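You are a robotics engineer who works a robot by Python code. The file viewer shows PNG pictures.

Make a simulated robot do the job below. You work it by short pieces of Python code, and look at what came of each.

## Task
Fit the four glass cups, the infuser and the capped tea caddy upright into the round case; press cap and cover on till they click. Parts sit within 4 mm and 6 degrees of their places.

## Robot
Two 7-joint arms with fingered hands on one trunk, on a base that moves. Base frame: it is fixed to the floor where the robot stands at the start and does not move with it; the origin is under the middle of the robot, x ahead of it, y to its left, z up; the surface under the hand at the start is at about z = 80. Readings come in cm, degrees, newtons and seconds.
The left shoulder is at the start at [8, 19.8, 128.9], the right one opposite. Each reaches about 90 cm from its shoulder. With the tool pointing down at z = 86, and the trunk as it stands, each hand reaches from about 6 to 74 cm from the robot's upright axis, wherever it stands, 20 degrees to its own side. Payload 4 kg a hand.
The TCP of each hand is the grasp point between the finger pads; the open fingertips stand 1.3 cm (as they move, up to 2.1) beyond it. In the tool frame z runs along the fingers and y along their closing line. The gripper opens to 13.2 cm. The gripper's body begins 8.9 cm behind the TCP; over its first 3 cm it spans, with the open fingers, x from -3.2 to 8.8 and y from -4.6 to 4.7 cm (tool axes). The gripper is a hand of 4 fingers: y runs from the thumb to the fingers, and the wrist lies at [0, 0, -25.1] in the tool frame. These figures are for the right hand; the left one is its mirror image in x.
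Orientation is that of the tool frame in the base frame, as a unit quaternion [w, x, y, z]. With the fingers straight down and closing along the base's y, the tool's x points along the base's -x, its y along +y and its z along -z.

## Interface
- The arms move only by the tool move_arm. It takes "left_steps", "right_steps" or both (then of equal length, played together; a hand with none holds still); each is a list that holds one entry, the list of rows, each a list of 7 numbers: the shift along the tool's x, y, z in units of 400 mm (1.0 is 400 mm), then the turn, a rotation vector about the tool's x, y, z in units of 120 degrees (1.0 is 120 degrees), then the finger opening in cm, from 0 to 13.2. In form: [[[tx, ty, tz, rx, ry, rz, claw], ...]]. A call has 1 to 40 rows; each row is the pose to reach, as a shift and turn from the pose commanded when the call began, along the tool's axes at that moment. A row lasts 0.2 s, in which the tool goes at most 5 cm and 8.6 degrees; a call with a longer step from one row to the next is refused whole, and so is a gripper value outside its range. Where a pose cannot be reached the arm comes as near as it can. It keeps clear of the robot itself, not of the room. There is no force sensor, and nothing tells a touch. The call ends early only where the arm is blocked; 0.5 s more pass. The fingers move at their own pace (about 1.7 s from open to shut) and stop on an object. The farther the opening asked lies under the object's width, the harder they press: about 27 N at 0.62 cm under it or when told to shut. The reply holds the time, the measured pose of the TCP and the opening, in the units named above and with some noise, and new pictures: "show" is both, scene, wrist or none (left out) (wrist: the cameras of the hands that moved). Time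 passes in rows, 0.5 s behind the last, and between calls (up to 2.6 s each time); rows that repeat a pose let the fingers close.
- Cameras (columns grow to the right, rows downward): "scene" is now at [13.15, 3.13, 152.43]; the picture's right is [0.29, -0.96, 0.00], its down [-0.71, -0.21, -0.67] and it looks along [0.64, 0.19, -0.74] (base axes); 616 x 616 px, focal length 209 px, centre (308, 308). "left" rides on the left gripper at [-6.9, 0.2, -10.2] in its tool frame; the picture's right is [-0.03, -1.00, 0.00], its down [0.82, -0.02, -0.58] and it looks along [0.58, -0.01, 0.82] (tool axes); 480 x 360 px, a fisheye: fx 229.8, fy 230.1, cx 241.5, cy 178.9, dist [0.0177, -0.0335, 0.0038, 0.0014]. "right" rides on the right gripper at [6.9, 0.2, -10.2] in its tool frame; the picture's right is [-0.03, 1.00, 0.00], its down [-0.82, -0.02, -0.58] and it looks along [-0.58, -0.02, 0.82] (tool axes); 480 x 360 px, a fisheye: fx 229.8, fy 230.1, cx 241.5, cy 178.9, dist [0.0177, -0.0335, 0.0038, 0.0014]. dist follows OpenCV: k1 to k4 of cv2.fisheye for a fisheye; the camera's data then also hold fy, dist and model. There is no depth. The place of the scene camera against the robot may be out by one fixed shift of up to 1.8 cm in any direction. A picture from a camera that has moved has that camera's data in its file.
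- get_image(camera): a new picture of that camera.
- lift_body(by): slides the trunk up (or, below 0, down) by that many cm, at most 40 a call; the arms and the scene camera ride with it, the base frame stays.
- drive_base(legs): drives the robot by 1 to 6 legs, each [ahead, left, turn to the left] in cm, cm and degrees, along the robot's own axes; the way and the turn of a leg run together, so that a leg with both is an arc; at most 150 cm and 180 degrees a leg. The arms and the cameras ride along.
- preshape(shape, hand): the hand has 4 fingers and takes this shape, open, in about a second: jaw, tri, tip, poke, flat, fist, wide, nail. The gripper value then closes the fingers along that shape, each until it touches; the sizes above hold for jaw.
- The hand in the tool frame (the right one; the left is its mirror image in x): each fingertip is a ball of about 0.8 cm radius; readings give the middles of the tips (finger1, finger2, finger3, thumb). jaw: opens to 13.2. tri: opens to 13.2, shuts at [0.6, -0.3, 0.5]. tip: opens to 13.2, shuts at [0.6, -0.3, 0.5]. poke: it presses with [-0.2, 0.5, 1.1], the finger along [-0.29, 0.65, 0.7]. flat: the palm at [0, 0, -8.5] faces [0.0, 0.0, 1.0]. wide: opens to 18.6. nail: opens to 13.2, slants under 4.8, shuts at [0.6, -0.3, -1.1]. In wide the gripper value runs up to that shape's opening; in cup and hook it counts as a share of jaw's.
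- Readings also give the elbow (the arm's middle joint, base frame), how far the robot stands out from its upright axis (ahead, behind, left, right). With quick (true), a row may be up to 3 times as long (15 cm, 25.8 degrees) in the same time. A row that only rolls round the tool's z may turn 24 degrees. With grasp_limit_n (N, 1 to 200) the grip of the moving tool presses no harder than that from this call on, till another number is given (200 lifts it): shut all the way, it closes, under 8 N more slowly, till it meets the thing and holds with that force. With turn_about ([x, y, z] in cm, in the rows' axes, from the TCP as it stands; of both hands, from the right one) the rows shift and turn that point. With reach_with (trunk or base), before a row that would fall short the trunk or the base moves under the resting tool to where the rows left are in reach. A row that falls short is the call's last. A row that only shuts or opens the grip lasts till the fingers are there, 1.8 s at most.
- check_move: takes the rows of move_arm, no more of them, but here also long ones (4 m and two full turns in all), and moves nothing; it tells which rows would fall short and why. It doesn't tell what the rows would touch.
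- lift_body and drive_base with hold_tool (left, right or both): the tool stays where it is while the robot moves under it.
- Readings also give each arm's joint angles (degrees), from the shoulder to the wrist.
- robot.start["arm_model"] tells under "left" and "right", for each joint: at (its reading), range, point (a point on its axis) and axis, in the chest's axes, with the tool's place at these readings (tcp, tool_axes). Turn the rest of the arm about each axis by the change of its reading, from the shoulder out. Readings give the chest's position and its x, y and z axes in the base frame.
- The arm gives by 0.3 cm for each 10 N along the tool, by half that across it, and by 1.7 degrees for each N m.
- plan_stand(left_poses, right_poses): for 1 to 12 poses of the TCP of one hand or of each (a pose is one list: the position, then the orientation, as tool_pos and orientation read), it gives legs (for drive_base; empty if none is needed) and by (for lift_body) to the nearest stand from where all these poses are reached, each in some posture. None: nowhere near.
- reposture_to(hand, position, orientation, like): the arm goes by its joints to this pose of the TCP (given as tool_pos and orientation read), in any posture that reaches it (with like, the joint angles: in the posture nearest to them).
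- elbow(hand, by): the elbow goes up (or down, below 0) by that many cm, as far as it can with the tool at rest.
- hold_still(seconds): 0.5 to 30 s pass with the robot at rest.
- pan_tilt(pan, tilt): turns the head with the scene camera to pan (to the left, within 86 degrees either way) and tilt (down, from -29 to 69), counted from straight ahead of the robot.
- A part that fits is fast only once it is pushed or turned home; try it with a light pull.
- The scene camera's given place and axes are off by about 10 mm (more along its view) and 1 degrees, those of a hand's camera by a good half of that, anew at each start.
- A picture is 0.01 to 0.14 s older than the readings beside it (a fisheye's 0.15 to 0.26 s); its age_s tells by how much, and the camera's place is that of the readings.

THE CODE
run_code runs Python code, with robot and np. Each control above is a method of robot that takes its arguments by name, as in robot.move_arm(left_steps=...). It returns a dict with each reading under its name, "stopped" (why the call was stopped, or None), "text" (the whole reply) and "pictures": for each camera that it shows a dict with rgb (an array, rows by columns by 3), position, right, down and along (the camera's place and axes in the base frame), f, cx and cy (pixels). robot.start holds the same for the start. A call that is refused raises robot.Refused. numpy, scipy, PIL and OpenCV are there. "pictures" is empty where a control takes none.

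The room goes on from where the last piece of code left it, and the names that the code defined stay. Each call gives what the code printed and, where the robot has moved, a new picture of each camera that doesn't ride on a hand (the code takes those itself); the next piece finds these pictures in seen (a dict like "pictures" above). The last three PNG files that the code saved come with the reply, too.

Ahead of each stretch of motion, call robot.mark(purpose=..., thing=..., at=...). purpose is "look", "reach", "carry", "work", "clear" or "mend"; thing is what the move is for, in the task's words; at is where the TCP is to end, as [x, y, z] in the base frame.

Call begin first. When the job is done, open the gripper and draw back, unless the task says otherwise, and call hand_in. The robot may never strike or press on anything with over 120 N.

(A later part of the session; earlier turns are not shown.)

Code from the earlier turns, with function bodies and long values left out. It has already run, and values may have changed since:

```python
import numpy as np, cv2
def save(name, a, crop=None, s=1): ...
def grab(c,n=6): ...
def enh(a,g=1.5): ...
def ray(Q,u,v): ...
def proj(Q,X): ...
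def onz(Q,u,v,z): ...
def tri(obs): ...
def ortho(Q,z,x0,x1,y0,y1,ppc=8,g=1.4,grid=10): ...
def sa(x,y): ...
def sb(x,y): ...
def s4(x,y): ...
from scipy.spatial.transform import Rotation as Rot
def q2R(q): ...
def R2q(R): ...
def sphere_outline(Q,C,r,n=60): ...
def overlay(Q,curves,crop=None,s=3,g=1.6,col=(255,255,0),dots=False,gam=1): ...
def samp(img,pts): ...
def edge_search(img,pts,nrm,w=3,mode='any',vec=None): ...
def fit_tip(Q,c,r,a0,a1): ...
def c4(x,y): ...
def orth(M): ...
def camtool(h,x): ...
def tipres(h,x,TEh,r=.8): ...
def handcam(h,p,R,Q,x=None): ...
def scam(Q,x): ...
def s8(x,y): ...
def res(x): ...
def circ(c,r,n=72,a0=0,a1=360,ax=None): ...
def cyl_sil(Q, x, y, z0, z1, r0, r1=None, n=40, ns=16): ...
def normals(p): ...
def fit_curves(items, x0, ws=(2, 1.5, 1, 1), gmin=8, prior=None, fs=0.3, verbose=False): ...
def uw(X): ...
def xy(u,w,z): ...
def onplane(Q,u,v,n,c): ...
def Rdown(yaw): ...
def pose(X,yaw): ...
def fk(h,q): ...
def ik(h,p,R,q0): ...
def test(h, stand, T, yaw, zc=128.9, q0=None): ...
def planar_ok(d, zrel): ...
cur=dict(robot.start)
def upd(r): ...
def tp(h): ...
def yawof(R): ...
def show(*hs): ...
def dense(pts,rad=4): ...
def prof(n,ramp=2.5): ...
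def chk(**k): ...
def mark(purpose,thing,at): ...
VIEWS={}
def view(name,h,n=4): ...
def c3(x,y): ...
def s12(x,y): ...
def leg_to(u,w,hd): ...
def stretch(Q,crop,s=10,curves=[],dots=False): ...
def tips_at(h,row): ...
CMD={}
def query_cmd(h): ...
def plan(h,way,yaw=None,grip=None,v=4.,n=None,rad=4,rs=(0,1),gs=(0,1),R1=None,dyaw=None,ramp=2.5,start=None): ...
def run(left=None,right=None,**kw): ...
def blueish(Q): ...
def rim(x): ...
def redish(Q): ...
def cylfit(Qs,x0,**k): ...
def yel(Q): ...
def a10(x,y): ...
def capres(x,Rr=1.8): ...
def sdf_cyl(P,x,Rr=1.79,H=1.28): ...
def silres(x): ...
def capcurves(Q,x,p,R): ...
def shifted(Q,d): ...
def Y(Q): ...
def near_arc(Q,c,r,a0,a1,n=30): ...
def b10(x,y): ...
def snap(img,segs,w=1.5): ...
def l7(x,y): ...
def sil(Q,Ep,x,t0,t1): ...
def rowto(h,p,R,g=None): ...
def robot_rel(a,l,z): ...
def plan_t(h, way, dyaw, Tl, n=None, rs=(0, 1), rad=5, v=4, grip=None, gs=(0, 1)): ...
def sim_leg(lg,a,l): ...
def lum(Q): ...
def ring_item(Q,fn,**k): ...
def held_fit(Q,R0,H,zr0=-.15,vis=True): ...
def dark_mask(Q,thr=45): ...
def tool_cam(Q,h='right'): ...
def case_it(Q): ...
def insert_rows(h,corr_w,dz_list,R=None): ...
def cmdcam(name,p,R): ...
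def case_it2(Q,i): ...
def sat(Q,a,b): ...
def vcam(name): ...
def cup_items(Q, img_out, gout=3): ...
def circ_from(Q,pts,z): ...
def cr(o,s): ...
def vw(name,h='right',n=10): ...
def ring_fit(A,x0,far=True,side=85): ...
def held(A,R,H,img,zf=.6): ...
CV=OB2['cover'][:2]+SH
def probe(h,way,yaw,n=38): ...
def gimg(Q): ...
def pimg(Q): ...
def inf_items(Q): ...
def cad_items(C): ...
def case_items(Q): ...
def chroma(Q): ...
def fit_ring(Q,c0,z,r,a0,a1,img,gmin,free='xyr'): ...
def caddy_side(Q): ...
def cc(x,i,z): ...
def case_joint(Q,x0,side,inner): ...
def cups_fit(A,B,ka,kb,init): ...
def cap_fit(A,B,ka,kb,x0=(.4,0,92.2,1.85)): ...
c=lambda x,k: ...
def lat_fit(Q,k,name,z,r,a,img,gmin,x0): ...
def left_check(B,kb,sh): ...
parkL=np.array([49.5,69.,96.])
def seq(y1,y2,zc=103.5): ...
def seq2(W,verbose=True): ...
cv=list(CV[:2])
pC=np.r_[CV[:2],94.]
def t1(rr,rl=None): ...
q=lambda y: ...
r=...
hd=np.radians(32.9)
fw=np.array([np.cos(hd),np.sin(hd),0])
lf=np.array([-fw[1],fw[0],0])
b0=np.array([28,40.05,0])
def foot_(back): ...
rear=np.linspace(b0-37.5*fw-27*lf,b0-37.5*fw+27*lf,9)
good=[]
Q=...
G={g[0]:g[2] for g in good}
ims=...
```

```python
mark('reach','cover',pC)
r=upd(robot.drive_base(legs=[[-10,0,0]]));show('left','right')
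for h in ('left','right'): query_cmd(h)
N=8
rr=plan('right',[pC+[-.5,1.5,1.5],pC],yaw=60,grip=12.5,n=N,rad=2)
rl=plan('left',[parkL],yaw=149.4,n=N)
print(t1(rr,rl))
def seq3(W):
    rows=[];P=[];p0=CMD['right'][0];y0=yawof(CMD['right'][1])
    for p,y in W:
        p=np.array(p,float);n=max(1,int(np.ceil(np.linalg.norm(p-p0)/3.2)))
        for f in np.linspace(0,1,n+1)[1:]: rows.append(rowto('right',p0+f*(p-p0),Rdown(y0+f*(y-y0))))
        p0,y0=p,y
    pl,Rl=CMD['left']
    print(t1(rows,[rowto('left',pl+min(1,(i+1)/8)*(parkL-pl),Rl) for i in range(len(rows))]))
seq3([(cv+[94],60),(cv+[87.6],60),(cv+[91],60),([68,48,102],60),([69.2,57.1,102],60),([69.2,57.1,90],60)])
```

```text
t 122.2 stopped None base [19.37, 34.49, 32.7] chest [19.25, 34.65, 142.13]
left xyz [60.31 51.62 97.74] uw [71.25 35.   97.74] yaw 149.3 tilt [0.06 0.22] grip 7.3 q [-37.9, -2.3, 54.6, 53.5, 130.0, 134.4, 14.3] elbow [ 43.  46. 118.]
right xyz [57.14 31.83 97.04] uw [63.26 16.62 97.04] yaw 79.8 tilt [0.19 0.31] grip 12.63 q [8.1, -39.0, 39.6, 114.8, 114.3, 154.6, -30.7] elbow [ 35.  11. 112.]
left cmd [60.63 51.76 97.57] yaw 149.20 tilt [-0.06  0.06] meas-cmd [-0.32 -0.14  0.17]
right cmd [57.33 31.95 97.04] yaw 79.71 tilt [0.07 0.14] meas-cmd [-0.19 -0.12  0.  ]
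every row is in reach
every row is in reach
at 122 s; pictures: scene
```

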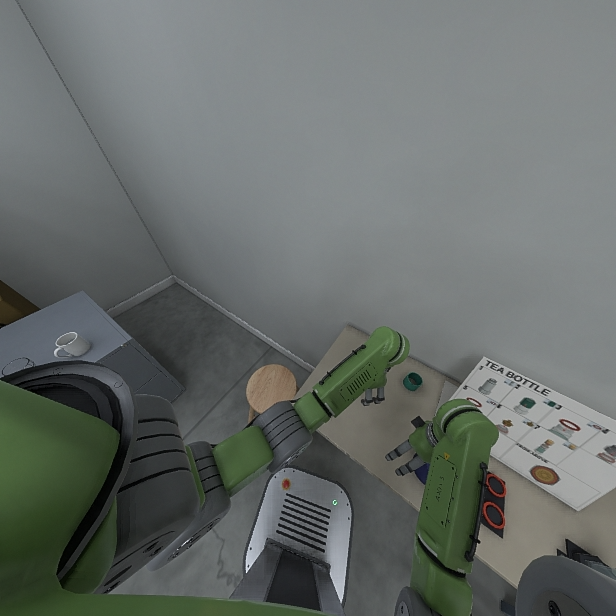

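```python
mark('reach','cover',pC)
r=run(left=rl,right=rr)
if r['stopped']:
    for h in ('left','right'): query_cmd(h)
A=vw('R46','right',10); B=vw('L31','left',10)
save('a.png',A['f32'].astype(np.uint8),None,2); save('b.png',B['f32'].astype(np.uint8),None,2)
```

```text
t 124.3 stopped None base [19.42, 34.52, 32.7] chest [19.74, 34.94, 142.08]
left xyz [49.63 69.13 96.11] uw [65.26 54.62 96.11] yaw 149.3 tilt [-0.22  0.06] grip 7.3 q [-11.5, -25.8, 65.3, 66.7, 129.8, 134.8, -12.3] elbow [ 35.  51. 116.]
right xyz [63.36 22.16 93.93] uw [66.88  5.71 93.93] yaw 60.3 tilt [0. 0.] grip 12.63 q [34.0, -30.1, 34.8, 106.9, 121.8, 145.5, -29.5] elbow [ 38.  14. 111.]
left meas-cmd [0.13 0.13 0.11] [ 0.06  0.22 -0.14]
right meas-cmd [ 0.05  0.14 -0.07] [-0.   -0.    0.26]
["left joints allow a turn about the tool's z of: [170.0, -200.0]", "right joints allow a turn about the tool's z of: [210.0, -100.0]"]
R46 cam in tool [ 6.98  0.09 -9.95] [-0.5764 -0.0143  0.817 ] [-2.560e-02  9.997e-01 -6.000e-04]
L31 cam in tool [ -6.86   0.34 -10.18] [ 0.5796 -0.015   0.8148] [-2.490e-02 -9.997e-01 -8.000e-04]
at 124 s; pictures: scene, a.png, b.png
```

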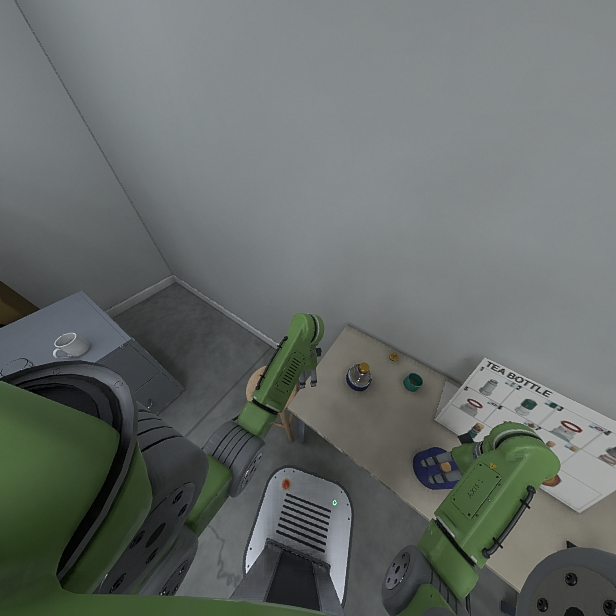

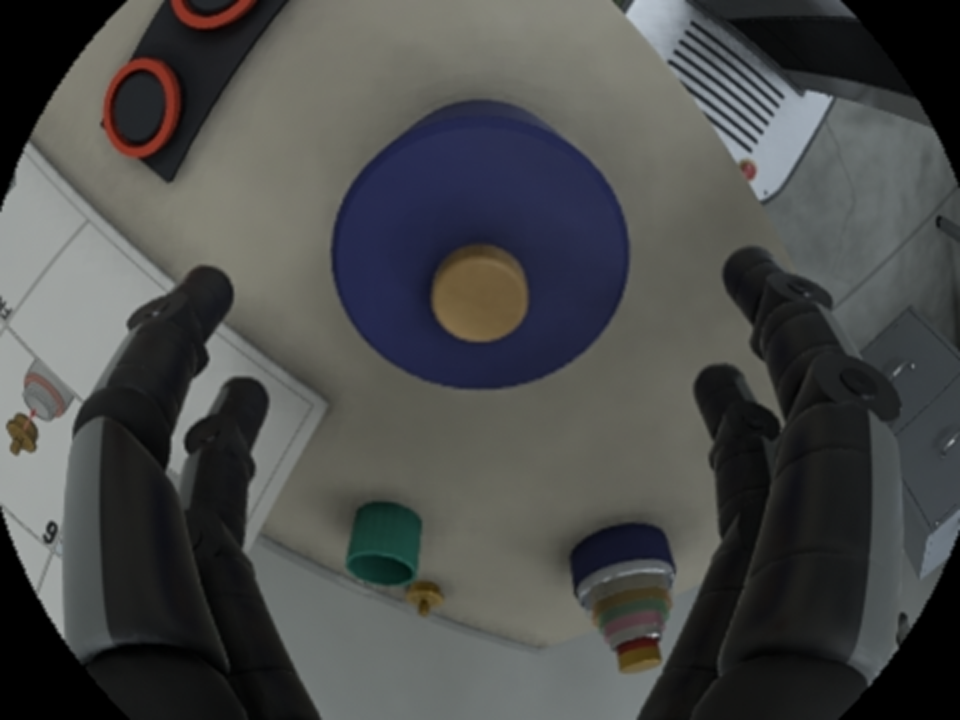

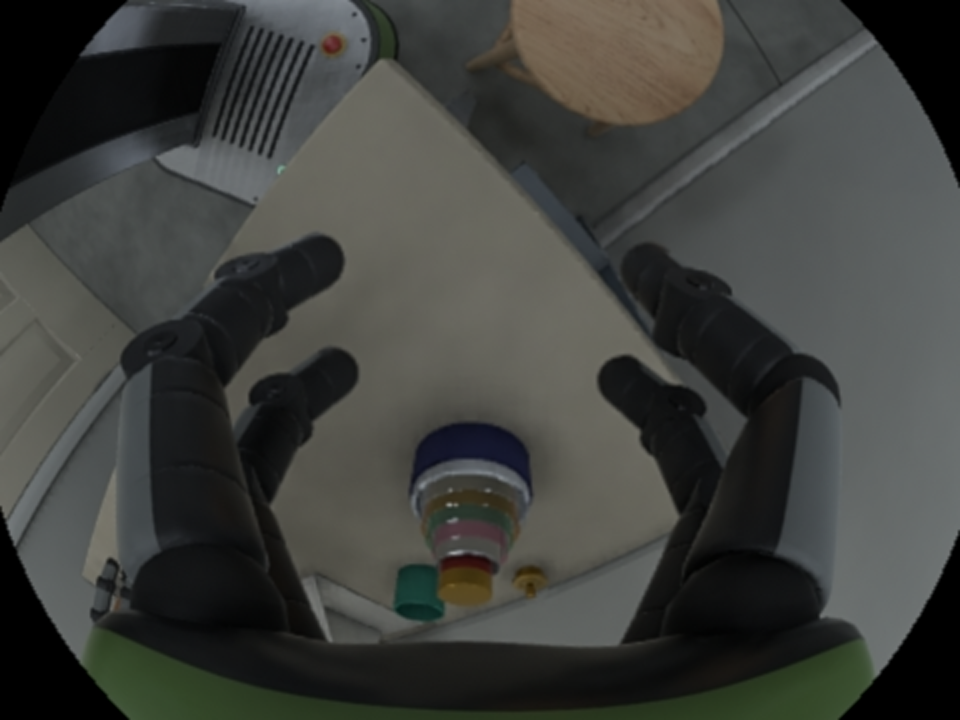

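```python
def cover_items(Q):
    return [(Q,lambda x:near_arc(Q,np.array([x[0],x[1],x[2]]),x[3],55,305,80),dict(img=blueish(Q),gmin=4)),
            (Q,lambda x:near_arc(Q,np.array([x[0],x[1],80.1]),x[3],-30,30,30),dict(img=blueish(Q),gmin=4)),
            (Q,lambda x:near_arc(Q,np.array([x[0],x[1],x[4]]),x[5],80,280,40),dict(img=blueish(Q),gmin=4))]
its=cover_items(A)
xcv,pts=fit_curves(its,[63.3,22,88.9,4.91,91.2,1.6],ws=(6,4,2,1.5,1,1),verbose=True,prior=lambda x:[(x[3]-4.91)*30]);print(np.round(xcv,2))
save('a.png',stretch(A,(155,40,325,205),6,[proj(A,f(xcv)) for _,f,_ in its],dots=True))
kL=case_joint(B,[69.2,57.1,0],75,False);print('case from left',np.round(kL,2))
kR=case_joint(A,[69.2,57.1,0],75,False);print('case from right',np.round(kR,2))
vl=proj(B,np.array([[kL[0],kL[1],z+kL[2]] for z in np.linspace(80,93,40)]))
save('b.png',stretch(B,(195,205,280,310),9,[vl],dots=True))
```

```text
n [80, 30, 40] mad 0.103
[63.15 21.99 89.29  4.91 91.44  1.45]
n [50, 40] mad 0.099
case from left [69.47 56.73 -0.55]
n [50, 40] mad 0.107
case from right [ 6.920e+01  5.788e+01 -6.000e-02]
at 124 s; pictures: a.png, b.png
```

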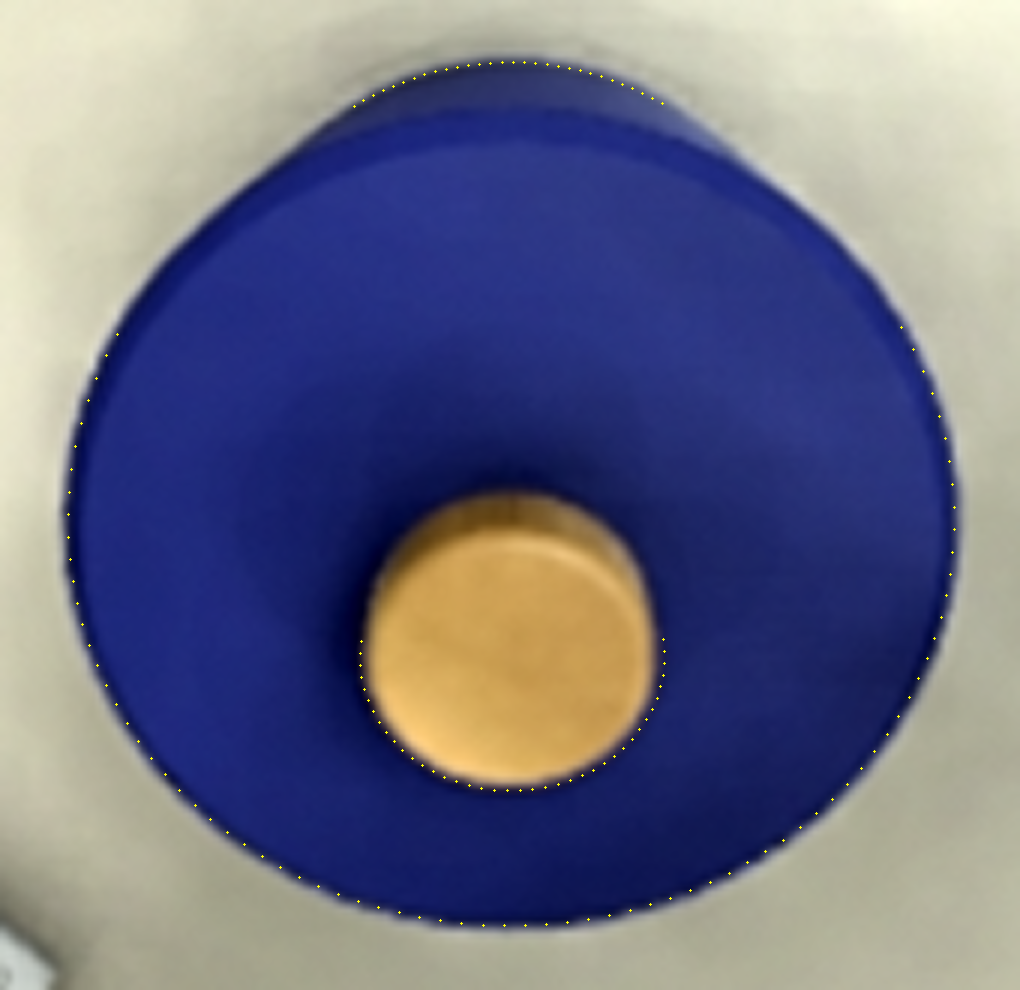

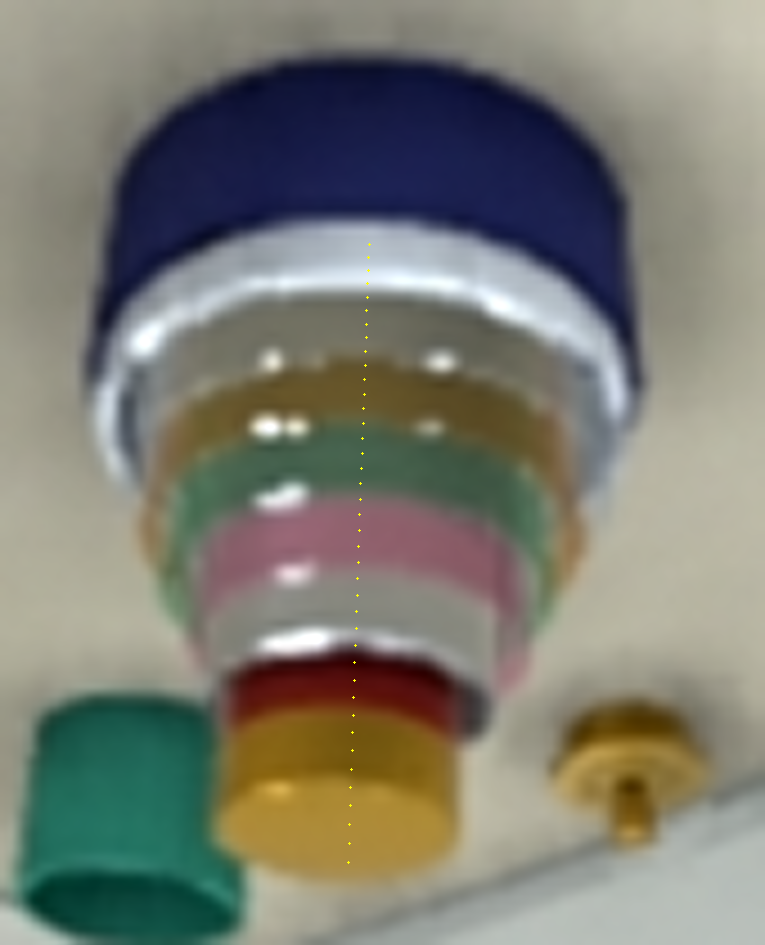

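```python
pg=np.array([63.15,21.99,88.2])
rows=plan('right',[pg],yaw=60,grip=10.8,v=2.4,gs=(.2,1))
rows+=[rowto('right',pg,Rdown(60),8.2)]
print(t1(rows))
mark('reach','cover',pg)
r=run(right=rows,grasp_limit_n=200)
print(cur['right_fingertips'])
A=vw('R47','right',10)
save('a.png',A['f32'].astype(np.uint8),None,2)
```

```text
every row is in reach
t 127.3 stopped None base [19.42, 34.52, 32.7] chest [19.73, 34.95, 142.08]
right xyz [63.18 21.95 88.08] uw [66.65  5.55 88.08] yaw 60.3 tilt [ 0.06 -0.1 ] grip 8.64 q [34.3, -25.9, 23.1, 105.6, 133.8, 128.8, -17.9] elbow [ 37.  14. 110.]
right meas-cmd [ 0.03 -0.04 -0.12] [-0.1  -0.06  0.26]
["right joints allow a turn about the tool's z of: [190.0, -160.0]"]
[[1.73, 4.99, 0.55], [-1.81, 4.87, 0.54], [-1.79, -5.3, 0.62], [1.92, -5.4, 0.57]]
R47 cam in tool [  6.95   0.35 -10.16] [-0.5779 -0.0169  0.816 ] [-2.800e-02  9.996e-01  7.000e-04]
at 127 s; pictures: scene, a.png
```

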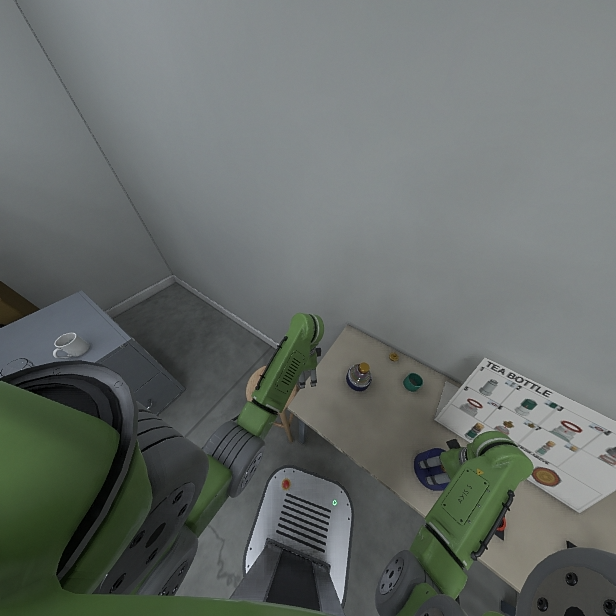

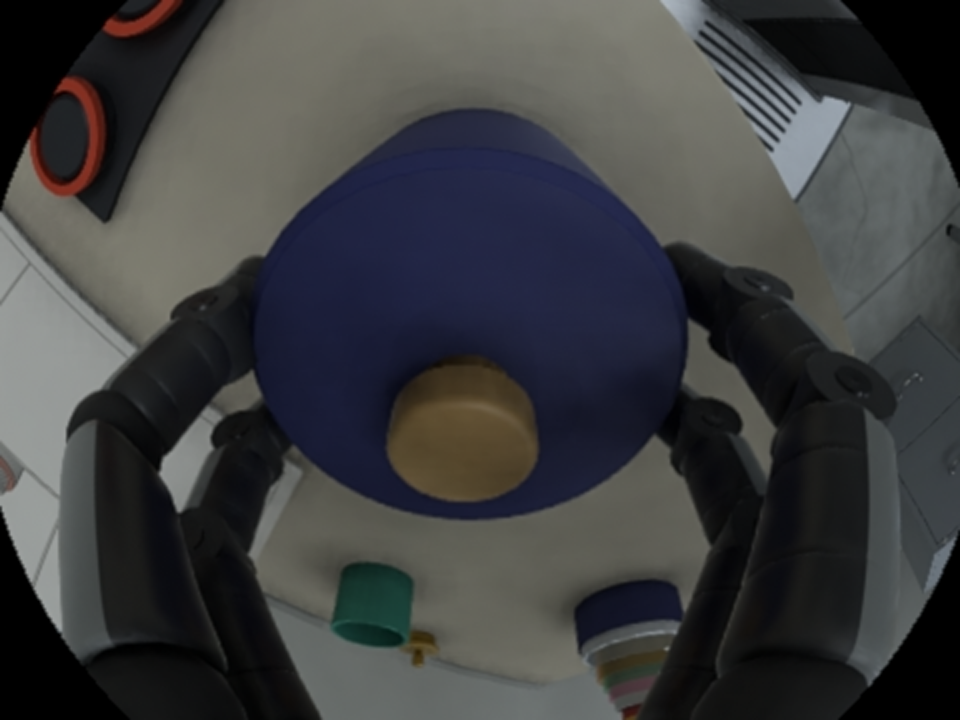

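```python
its=cover_items(A)
xcv2,pts=fit_curves(its,xcv,ws=(8,5,3,2,1.5,1,1),verbose=True,prior=lambda x:[(x[3]-4.91)*30]);print(np.round(xcv2,2))
pc,Rc=CMD['right']
cov_t=(np.r_[xcv2[:2],80.1]-pc)@Rc;print('cover foot in tool',np.round(cov_t,2))
tgt=np.array([69.2,57.15,87.8])-Rc@cov_t
print(tgt)
top=np.r_[tgt[:2],102.4]
rows=plan('right',[pc+[0,0,3.5],top+[-1.6,-11,0],top,tgt],yaw=60,v=3.8,rad=2.5)
P=[pc+Rc@np.array(w[:3])*40 for w in rows]
for p in P:
    f=p+Rc@cov_t;print(np.round(p,1),'D %.1f foot %.1f'%(np.hypot(f[0]-69.2,f[1]-57.15),f[2]))
print(len(rows),t1(rows))
```

```text
n [55, 28, 40] mad 0.19
[63.3  21.78 89.47  4.91 91.56  1.39]
cover foot in tool [ 0.1  -0.24  8.1 ]
[69.04528984 57.35953533 95.9       ]
[63.2 22.  88.9] D 35.9 foot 80.8
[63.2 22.4 91.1] D 35.4 foot 83.0
[63.7 25.3 93.2] D 32.5 foot 85.1
[64.3 28.7 94.6] D 29.1 foot 86.5
[64.9 32.  96.1] D 25.7 foot 88.0
[65.5 35.3 97.6] D 22.3 foot 89.5
[66.1 38.7 99. ] D 18.9 foot 90.9
[ 66.7  42.  100.5] D 15.5 foot 92.4
[ 67.3  45.4 101.9] D 12.1 foot 93.8
[ 67.8  49.  102.4] D 8.5 foot 94.3
[ 68.4  52.6 102.4] D 4.8 foot 94.3
[ 68.9  56.2 102.1] D 1.1 foot 94.0
[69.  57.4 98.9] D 0.0 foot 90.8
[69.  57.4 96.6] D 0.0 foot 88.5
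[69.  57.4 95.9] D 0.0 foot 87.8
15 every row is in reach
at 127 s; pictures: scene
```

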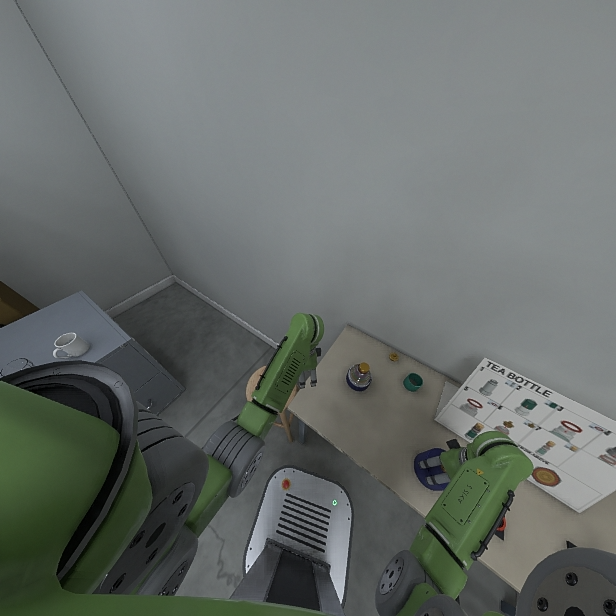

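```python
rows=plan('right',[pc+[0,0,3.5],top+[-1.6,-11,0],top],yaw=60,v=3.8,rad=2.5)
rows+=[rowto('right',np.r_[tgt[:2],z],Rc) for z in (101.6,100.1,98.4,97.0,96.3)]
print(len(rows),t1(rows))
mark('carry','cover',np.r_[tgt[:2],96.3])
r=run(right=rows)
print(cur['right_fingertips'])
A=vw('R48','right',10); B=vw('L32','left',10)
save('a.png',A['f32'].astype(np.uint8),None,2); save('b.png',stretch(B,(185,200,290,325),8))
```

```text
19 every row is in reach
t 131.6 stopped None base [19.42, 34.52, 32.7] chest [19.74, 34.92, 142.15]
right xyz [68.94 57.53 96.26] uw [81.08 38.58 96.26] yaw 60.3 tilt [ 0.06 -0.1 ] grip 8.62 q [-14.8, 15.4, 20.1, 74.6, 124.2, 142.2, 21.7] elbow [ 56.  22. 114.]
right meas-cmd [-0.11  0.17 -0.04] [-0.1  -0.06  0.26]
["right joints allow a turn about the tool's z of: [150.0, -210.0]"]
[[1.73, 4.99, 0.55], [-1.81, 4.87, 0.54], [-1.79, -5.3, 0.62], [1.89, -5.32, 0.58]]
R48 cam in tool [  6.95   0.18 -10.1 ] [-0.5772 -0.0148  0.8165] [-2.550e-02  9.997e-01  1.000e-04]
L32 cam in tool [ -6.91   0.25 -10.08] [ 0.5793 -0.0134  0.8151] [-2.330e-02 -9.998e-01  1.000e-04]
at 132 s; pictures: scene, a.png, b.png
```

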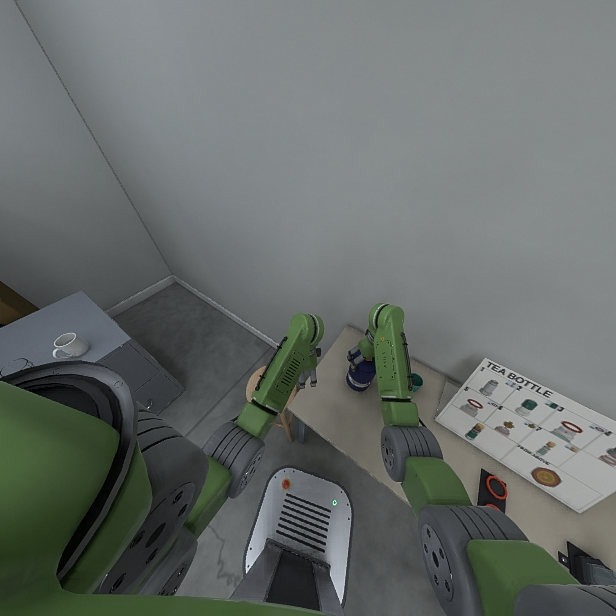

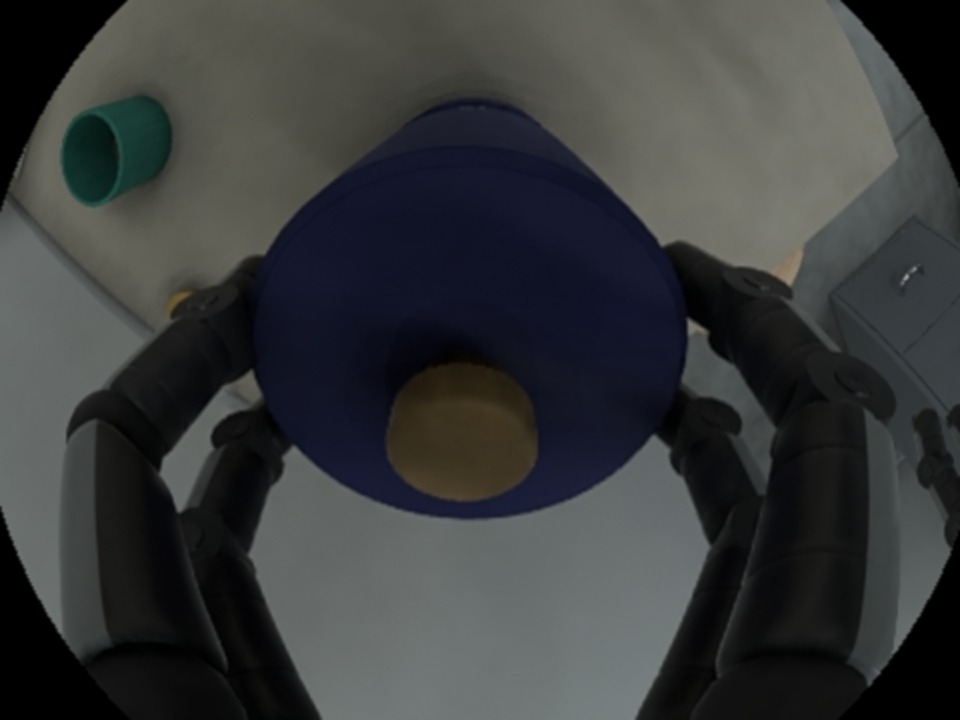

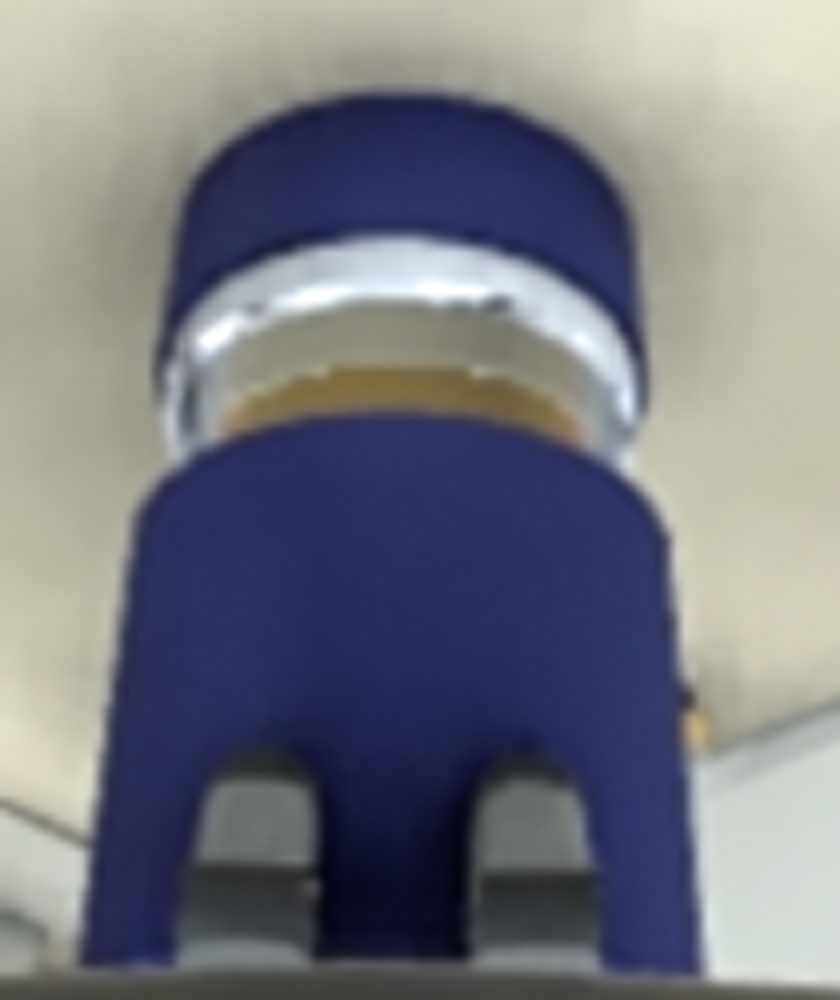

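```python
def side_cyl(Q,x0,zlo,zhi,zarc,R=4.91,arc=70,img=None):
    # lateral offset, slope, radius and arc height of an upright cylinder, along-distance fixed
    d=np.array(x0[:2])-Q['position'][:2];d/=np.linalg.norm(d);lat=np.array([-d[1],d[0]]);img=lum(Q) if img is None else img
    cen=lambda x,z:np.r_[np.array(x0[:2])+lat*(x[0]+x[1]*(z-zarc)),z]
    def sides(x,sg):
        out=[]
        for z in np.linspace(zlo,zhi,24):
            c=cen(x,z);v=Q['position'][:2]-c[:2];a=np.arctan2(v[1],v[0])+sg*np.arccos(x[2]/np.linalg.norm(v));out.append(c+[x[2]*np.cos(a),x[2]*np.sin(a),0])
        return np.array(out)
    its=[(Q,lambda x:sides(x,1),dict(img=img,gmin=6)),(Q,lambda x:sides(x,-1),dict(img=img,gmin=6)),(Q,lambda x:near_arc(Q,cen(x,x[3]),x[2],-arc,arc,40),dict(img=img,gmin=6))]
    x,p=fit_curves(its,[0,0,R,zarc],ws=(4,3,2,1.5,1),verbose=True);return x,p,lat
kL=case_joint(B,kL,75,False);print('case',np.round(kL,2))
x1,p1_,lat=side_cyl(B,kL,80.6+kL[2],83.3+kL[2],80.1+kL[2],4.93);print('case lat,slope,R,z',np.round(x1,3),lat)
x2,p2_,lat=side_cyl(B,kL,88.6+kL[2],94.5+kL[2],88.1+kL[2],4.93);print('cover lat,slope,R,z',np.round(x2,3),'slope deg',np.degrees(x2[1]),'z rel',x2[3]-kL[2])
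save('b.png',stretch(B,(185,200,290,325),8,p1_+p2_,dots=True))
pc,Rc=CMD['right'];ft=pc+Rc@cov_t;print('foot',ft)
cv_=[proj(A,near_arc(A,ft,4.91,-50,50)),proj(A,near_arc(A,np.array([69.2,57.15,80.1]),4.9,-50,50)),proj(A,near_arc(A,np.array([69.2,57.15,83.72]),4.72,-30,30))]
save('a.png',np.vstack([np.array(stretch(A,(190,40,290,85),12)),np.array(stretch(A,(190,40,290,85),12,cv_,dots=True))]))
```

```text
n [50, 40] mad 0.098
case [69.57 56.62 -0.62]
code106:8: RuntimeWarning: invalid value encountered in arccos
  c=cen(x,z);v=Q['position'][:2]-c[:2];a=np.arctan2(v[1],v[0])+sg*np.arccos(x[2]/np.linalg.norm(v));out.append(c+[x[2]*np.cos(a),x[2]*np.sin(a),0])
n [24, 24, 40] mad 0.098
case lat,slope,R,z [-1.200e-02  4.000e-03  5.007e+00  7.939e+01] [0.52128581 0.85338216]
n [24, 22, 40] mad 0.101
cover lat,slope,R,z [1.1600e-01 2.0000e-03 5.0610e+00 8.7398e+01] slope deg 0.08720057686141243 z rel 88.02012281425371
foot [69.2  57.15 88.2 ]
at 132 s; pictures: b.png, a.png
```

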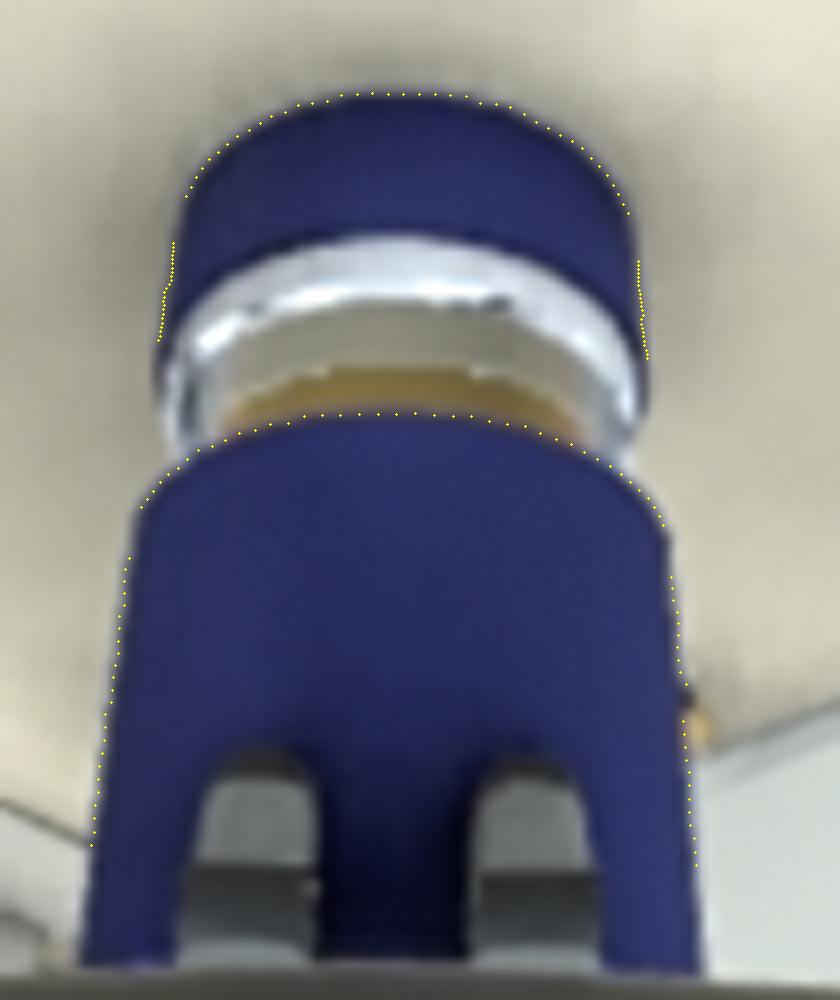

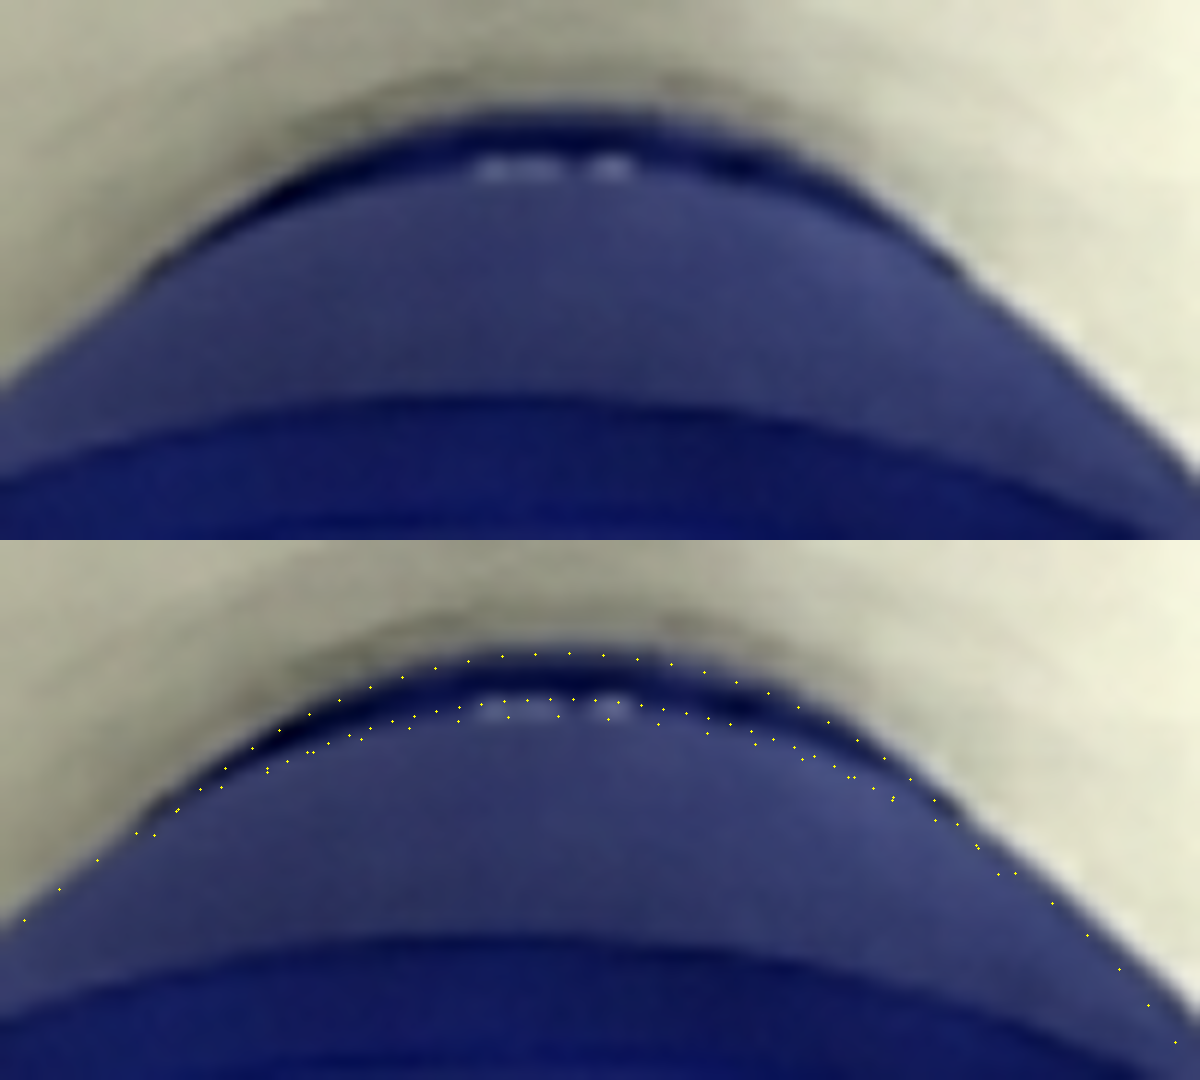

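```python
def top_check(A,zf):
    pc,Rc=CMD['right'];ft=pc+Rc@cov_t
    its=[(A,lambda x:near_arc(A,np.array([x[0],x[1],80.1]),4.93,-36,36,40),dict(img=lum(A),gmin=6))]
    xk_,p=fit_curves(its,[69.2,57.15],ws=(2,1.5,1,1))
    def sides(x,sg):
        out=[]
        for z in np.linspace(ft[2]+1.5,ft[2]+6.5,20):
            c=np.array([x[0],x[1],z]);v=A['position'][:2]-c[:2];a=np.arctan2(v[1],v[0])+sg*np.arccos(4.93/np.linalg.norm(v));out.append(c+[4.93*np.cos(a),4.93*np.sin(a),0])
        return np.array(out)
    xs,p2=fit_curves([(A,lambda x:sides(x,1),dict(img=lum(A),gmin=6)),(A,lambda x:sides(x,-1),dict(img=lum(A),gmin=6))],ft[:2],ws=(2,1.5,1,1))
    e=np.r_[xs-xk_,0]@Rc;print('cover-case world',np.round(xs-xk_,2),'tool',np.round(e[:2],2));return xs-xk_
e=top_check(A,88.2)
pc,Rc=CMD['right']
ty=Rc[:2,1];corr=-lat*.125-ty*(e@ty)*.7;print(corr)
rows=[rowto('right',pc+np.r_[corr,-d],Rc) for d in (.8,2.0,2.7,2.95)]
mark('carry','cover',pc+np.r_[corr,-2.95])
r=run(right=rows)
A=vw('R49','right',10); B=vw('L33','left',10)
e=top_check(A,85.2)
x1,p1_,lat=side_cyl(B,kL,80.6+kL[2],83.0+kL[2],80.1+kL[2],4.93);print('case lat,slope,R,z',np.round(x1,3))
x2,p2_,lat=side_cyl(B,kL,85.8+kL[2],93+kL[2],85.1+kL[2],4.93,arc=55);print('cover lat,slope,R,z',np.round(x2,3),'slope deg',np.degrees(x2[1]),'z rel',x2[3]-kL[2])
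save('b.png',stretch(B,(185,200,290,325),8));save('a.png',stretch(A,(190,40,290,85),12))
```

```text
cover-case world [-0. -0.] tool [0. 0.]
[-0.06381216 -0.10745136]
t 132.9 stopped None base [19.42, 34.52, 32.7] chest [19.73, 34.91, 142.15]
right xyz [68.9  57.27 93.21] uw [80.98 38.34 93.21] yaw 60.3 tilt [ 0.06 -0.1 ] grip 8.62 q [-14.6, 16.3, 15.5, 74.1, 130.1, 134.2, 27.4] elbow [ 56.  22. 114.]
right meas-cmd [-0.08  0.02 -0.14] [-0.1  -0.06  0.26]
["right joints allow a turn about the tool's z of: [140.0, -210.0]"]
R49 cam in tool [  6.88   0.12 -10.14] [-0.5783 -0.0152  0.8156] [-2.530e-02  9.996e-01  6.000e-04]
L33 cam in tool [ -6.93   0.24 -10.09] [ 0.5793 -0.0134  0.815 ] [-0.0233 -0.9998  0.    ]
cover-case world [-0.02 -0.09] tool [ 0.09 -0.03]
n [24, 24, 40] mad 0.1
case lat,slope,R,z [-1.6000e-02  5.0000e-03  5.0010e+00  7.9381e+01]
n [24, 23, 40] mad 0.094
cover lat,slope,R,z [-2.2000e-02  3.0000e-03  5.0550e+00  8.4408e+01] slope deg 0.18581051375966284 z rel 85.03078157665362
at 133 s; pictures: scene, b.png, a.png
```

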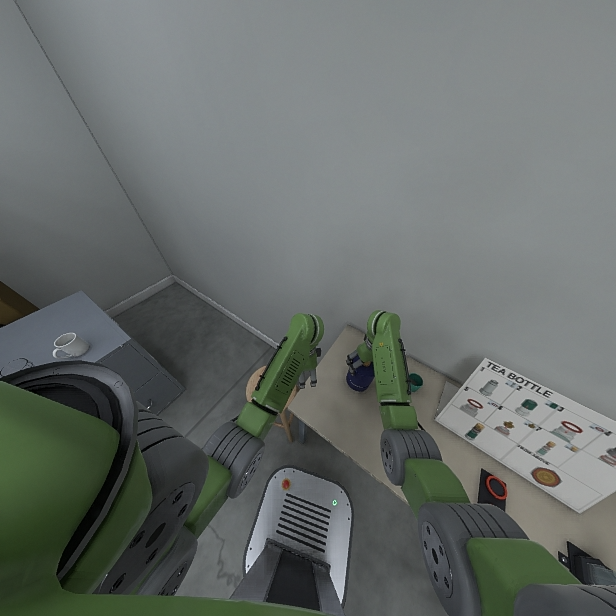

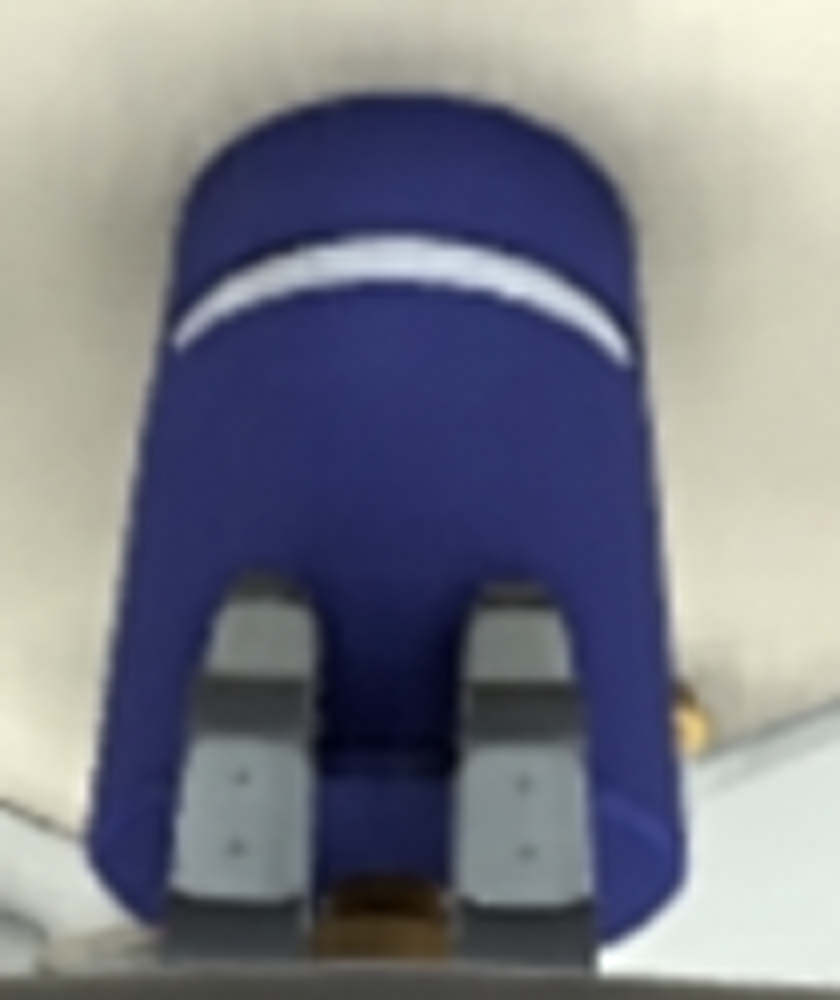

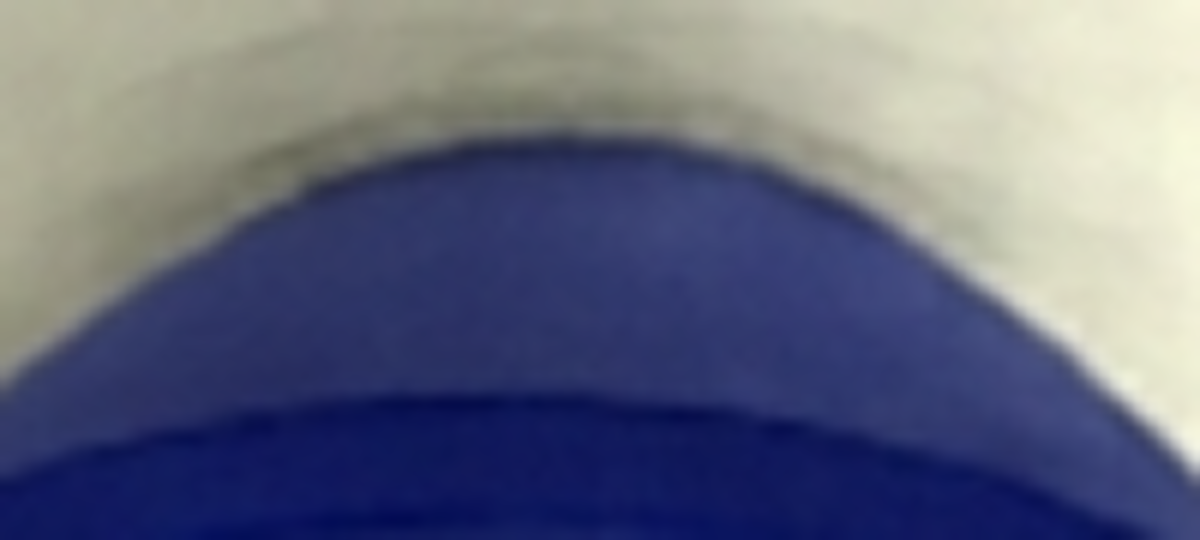

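```python
pc,Rc=CMD['right'];P0=pc.copy()
rows=[rowto('right',pc-[0,0,d],Rc) for d in (.45,.85,1.25,1.65,2.05,2.35,2.5)]
mark('work','cover',pc-[0,0,1.4])
r=run(right=rows)
print(cur['right_fingertips'])
A=vw('R50','right',8); B=vw('L34','left',8)
save('b.png',np.hstack([np.array(stretch(vcam(n),(190,200,285,325),7)) for n in ('L33','L34')]));save('a.png',np.hstack([VIEWS['R49']['f32'],VIEWS['R50']['f32']]).astype(np.uint8))
```

```text
t 134.7 stopped None base [19.42, 34.52, 32.7] chest [19.51, 34.74, 142.18]
right xyz [68.9  57.49 91.99] uw [81.03 38.55 91.99] yaw 60.3 tilt [0.55 0.19] grip 8.58 q [-14.5, 17.5, 13.0, 72.9, 133.4, 129.0, 30.8] elbow [ 56.  22. 114.]
right meas-cmd [-0.08  0.24  1.14] [ 0.19 -0.55  0.26]
["right joints allow a turn about the tool's z of: [140.0, -210.0]"]
[[1.8, 4.95, 0.53], [-1.81, 4.87, 0.54], [-1.82, -5.33, 0.51], [1.89, -5.32, 0.58]]
R50 cam in tool [  7.     0.02 -10.14] [-0.5779 -0.0144  0.816 ] [-0.0271  0.9997 -0.0014]
L34 cam in tool [ -6.98   0.29 -10.14] [ 0.5786 -0.0139  0.8155] [-2.460e-02 -9.997e-01  3.000e-04]
at 135 s; pictures: scene, b.png, a.png
```

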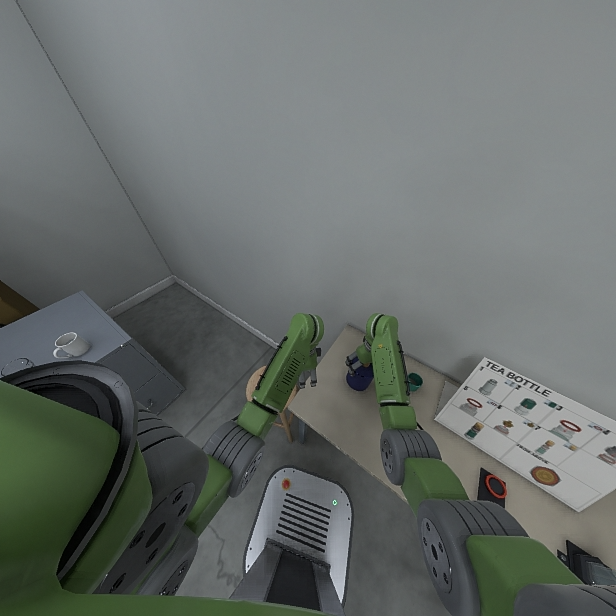

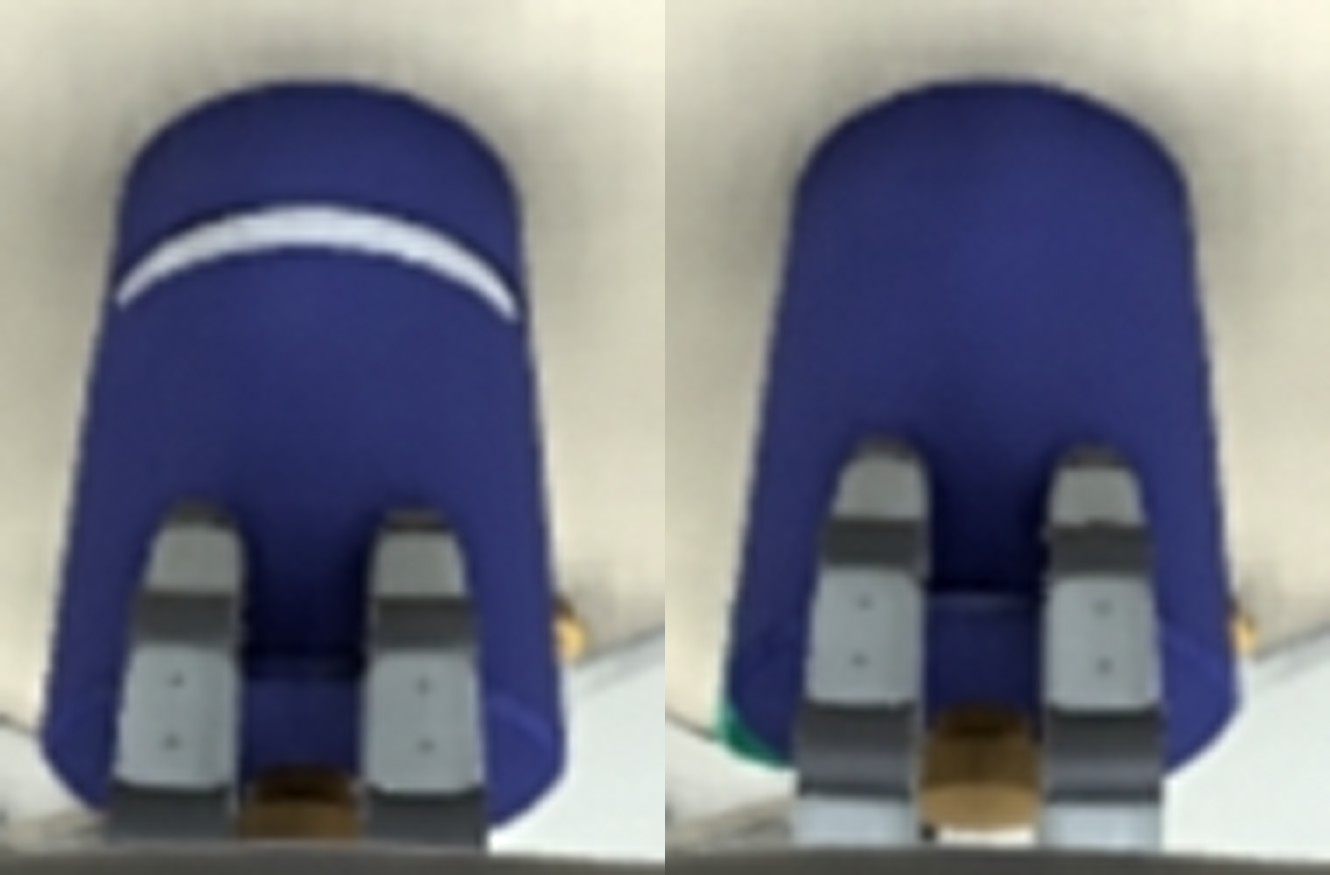

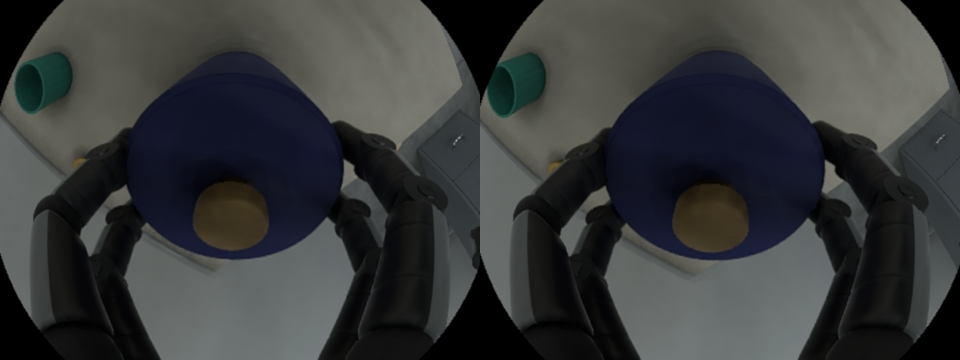

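```python
pc,Rc=CMD['right']
rows=[rowto('right',np.r_[pc[:2],z],Rc) for z in (91.25,91.75,92.1,92.35,92.6,92.75)]
mark('work','cover',np.r_[pc[:2],92.75])
r=run(right=rows)
A=vw('R51','right',8); B=vw('L35','left',10)
for n in ('L33','L34','L35'):
    Q=vcam(n);x1,p1_,lat=side_cyl(Q,kL,80.9+kL[2],83.0+kL[2],80.3+kL[2],4.93);print(n,'case lat,slope,R,z',np.round(x1,3))
save('b.png',np.hstack([np.array(stretch(vcam(n),(190,200,285,325),7)) for n in ('L34','L35')]))
```

```text
t 136.3 stopped None base [19.42, 34.53, 32.7] chest [19.84, 35.04, 142.11]
right xyz [68.98 57.23 92.54] uw [81.05 38.28 92.54] yaw 60.1 tilt [ 0.11 -0.2 ] grip 8.59 q [-14.6, 16.4, 14.6, 73.8, 131.4, 132.2, 28.7] elbow [ 55.  22. 113.]
right meas-cmd [-0.   -0.02 -0.21] [-0.2  -0.11  0.1 ]
["right joints allow a turn about the tool's z of: [140.0, -210.0]"]
R51 cam in tool [  6.95   0.14 -10.12] [-0.5775 -0.0114  0.8163] [-0.0232  0.9997 -0.0024]
L35 cam in tool [ -7.02   0.29 -10.08] [ 0.58   -0.015   0.8145] [-2.470e-02 -9.998e-01 -9.000e-04]
n [24, 24, 40] mad 0.101
L33 case lat,slope,R,z [-1.3000e-02  4.0000e-03  4.9990e+00  7.9379e+01]
n [24, 24, 40] mad 0.104
L34 case lat,slope,R,z [ 1.8700e-01 -4.0000e-03  4.9690e+00  7.9293e+01]
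n [24, 24, 40] mad 0.1
L35 case lat,slope,R,z [-1.6400e-01 -1.0000e-03  5.0180e+00  7.9686e+01]
at 136 s; pictures: scene, b.png
```

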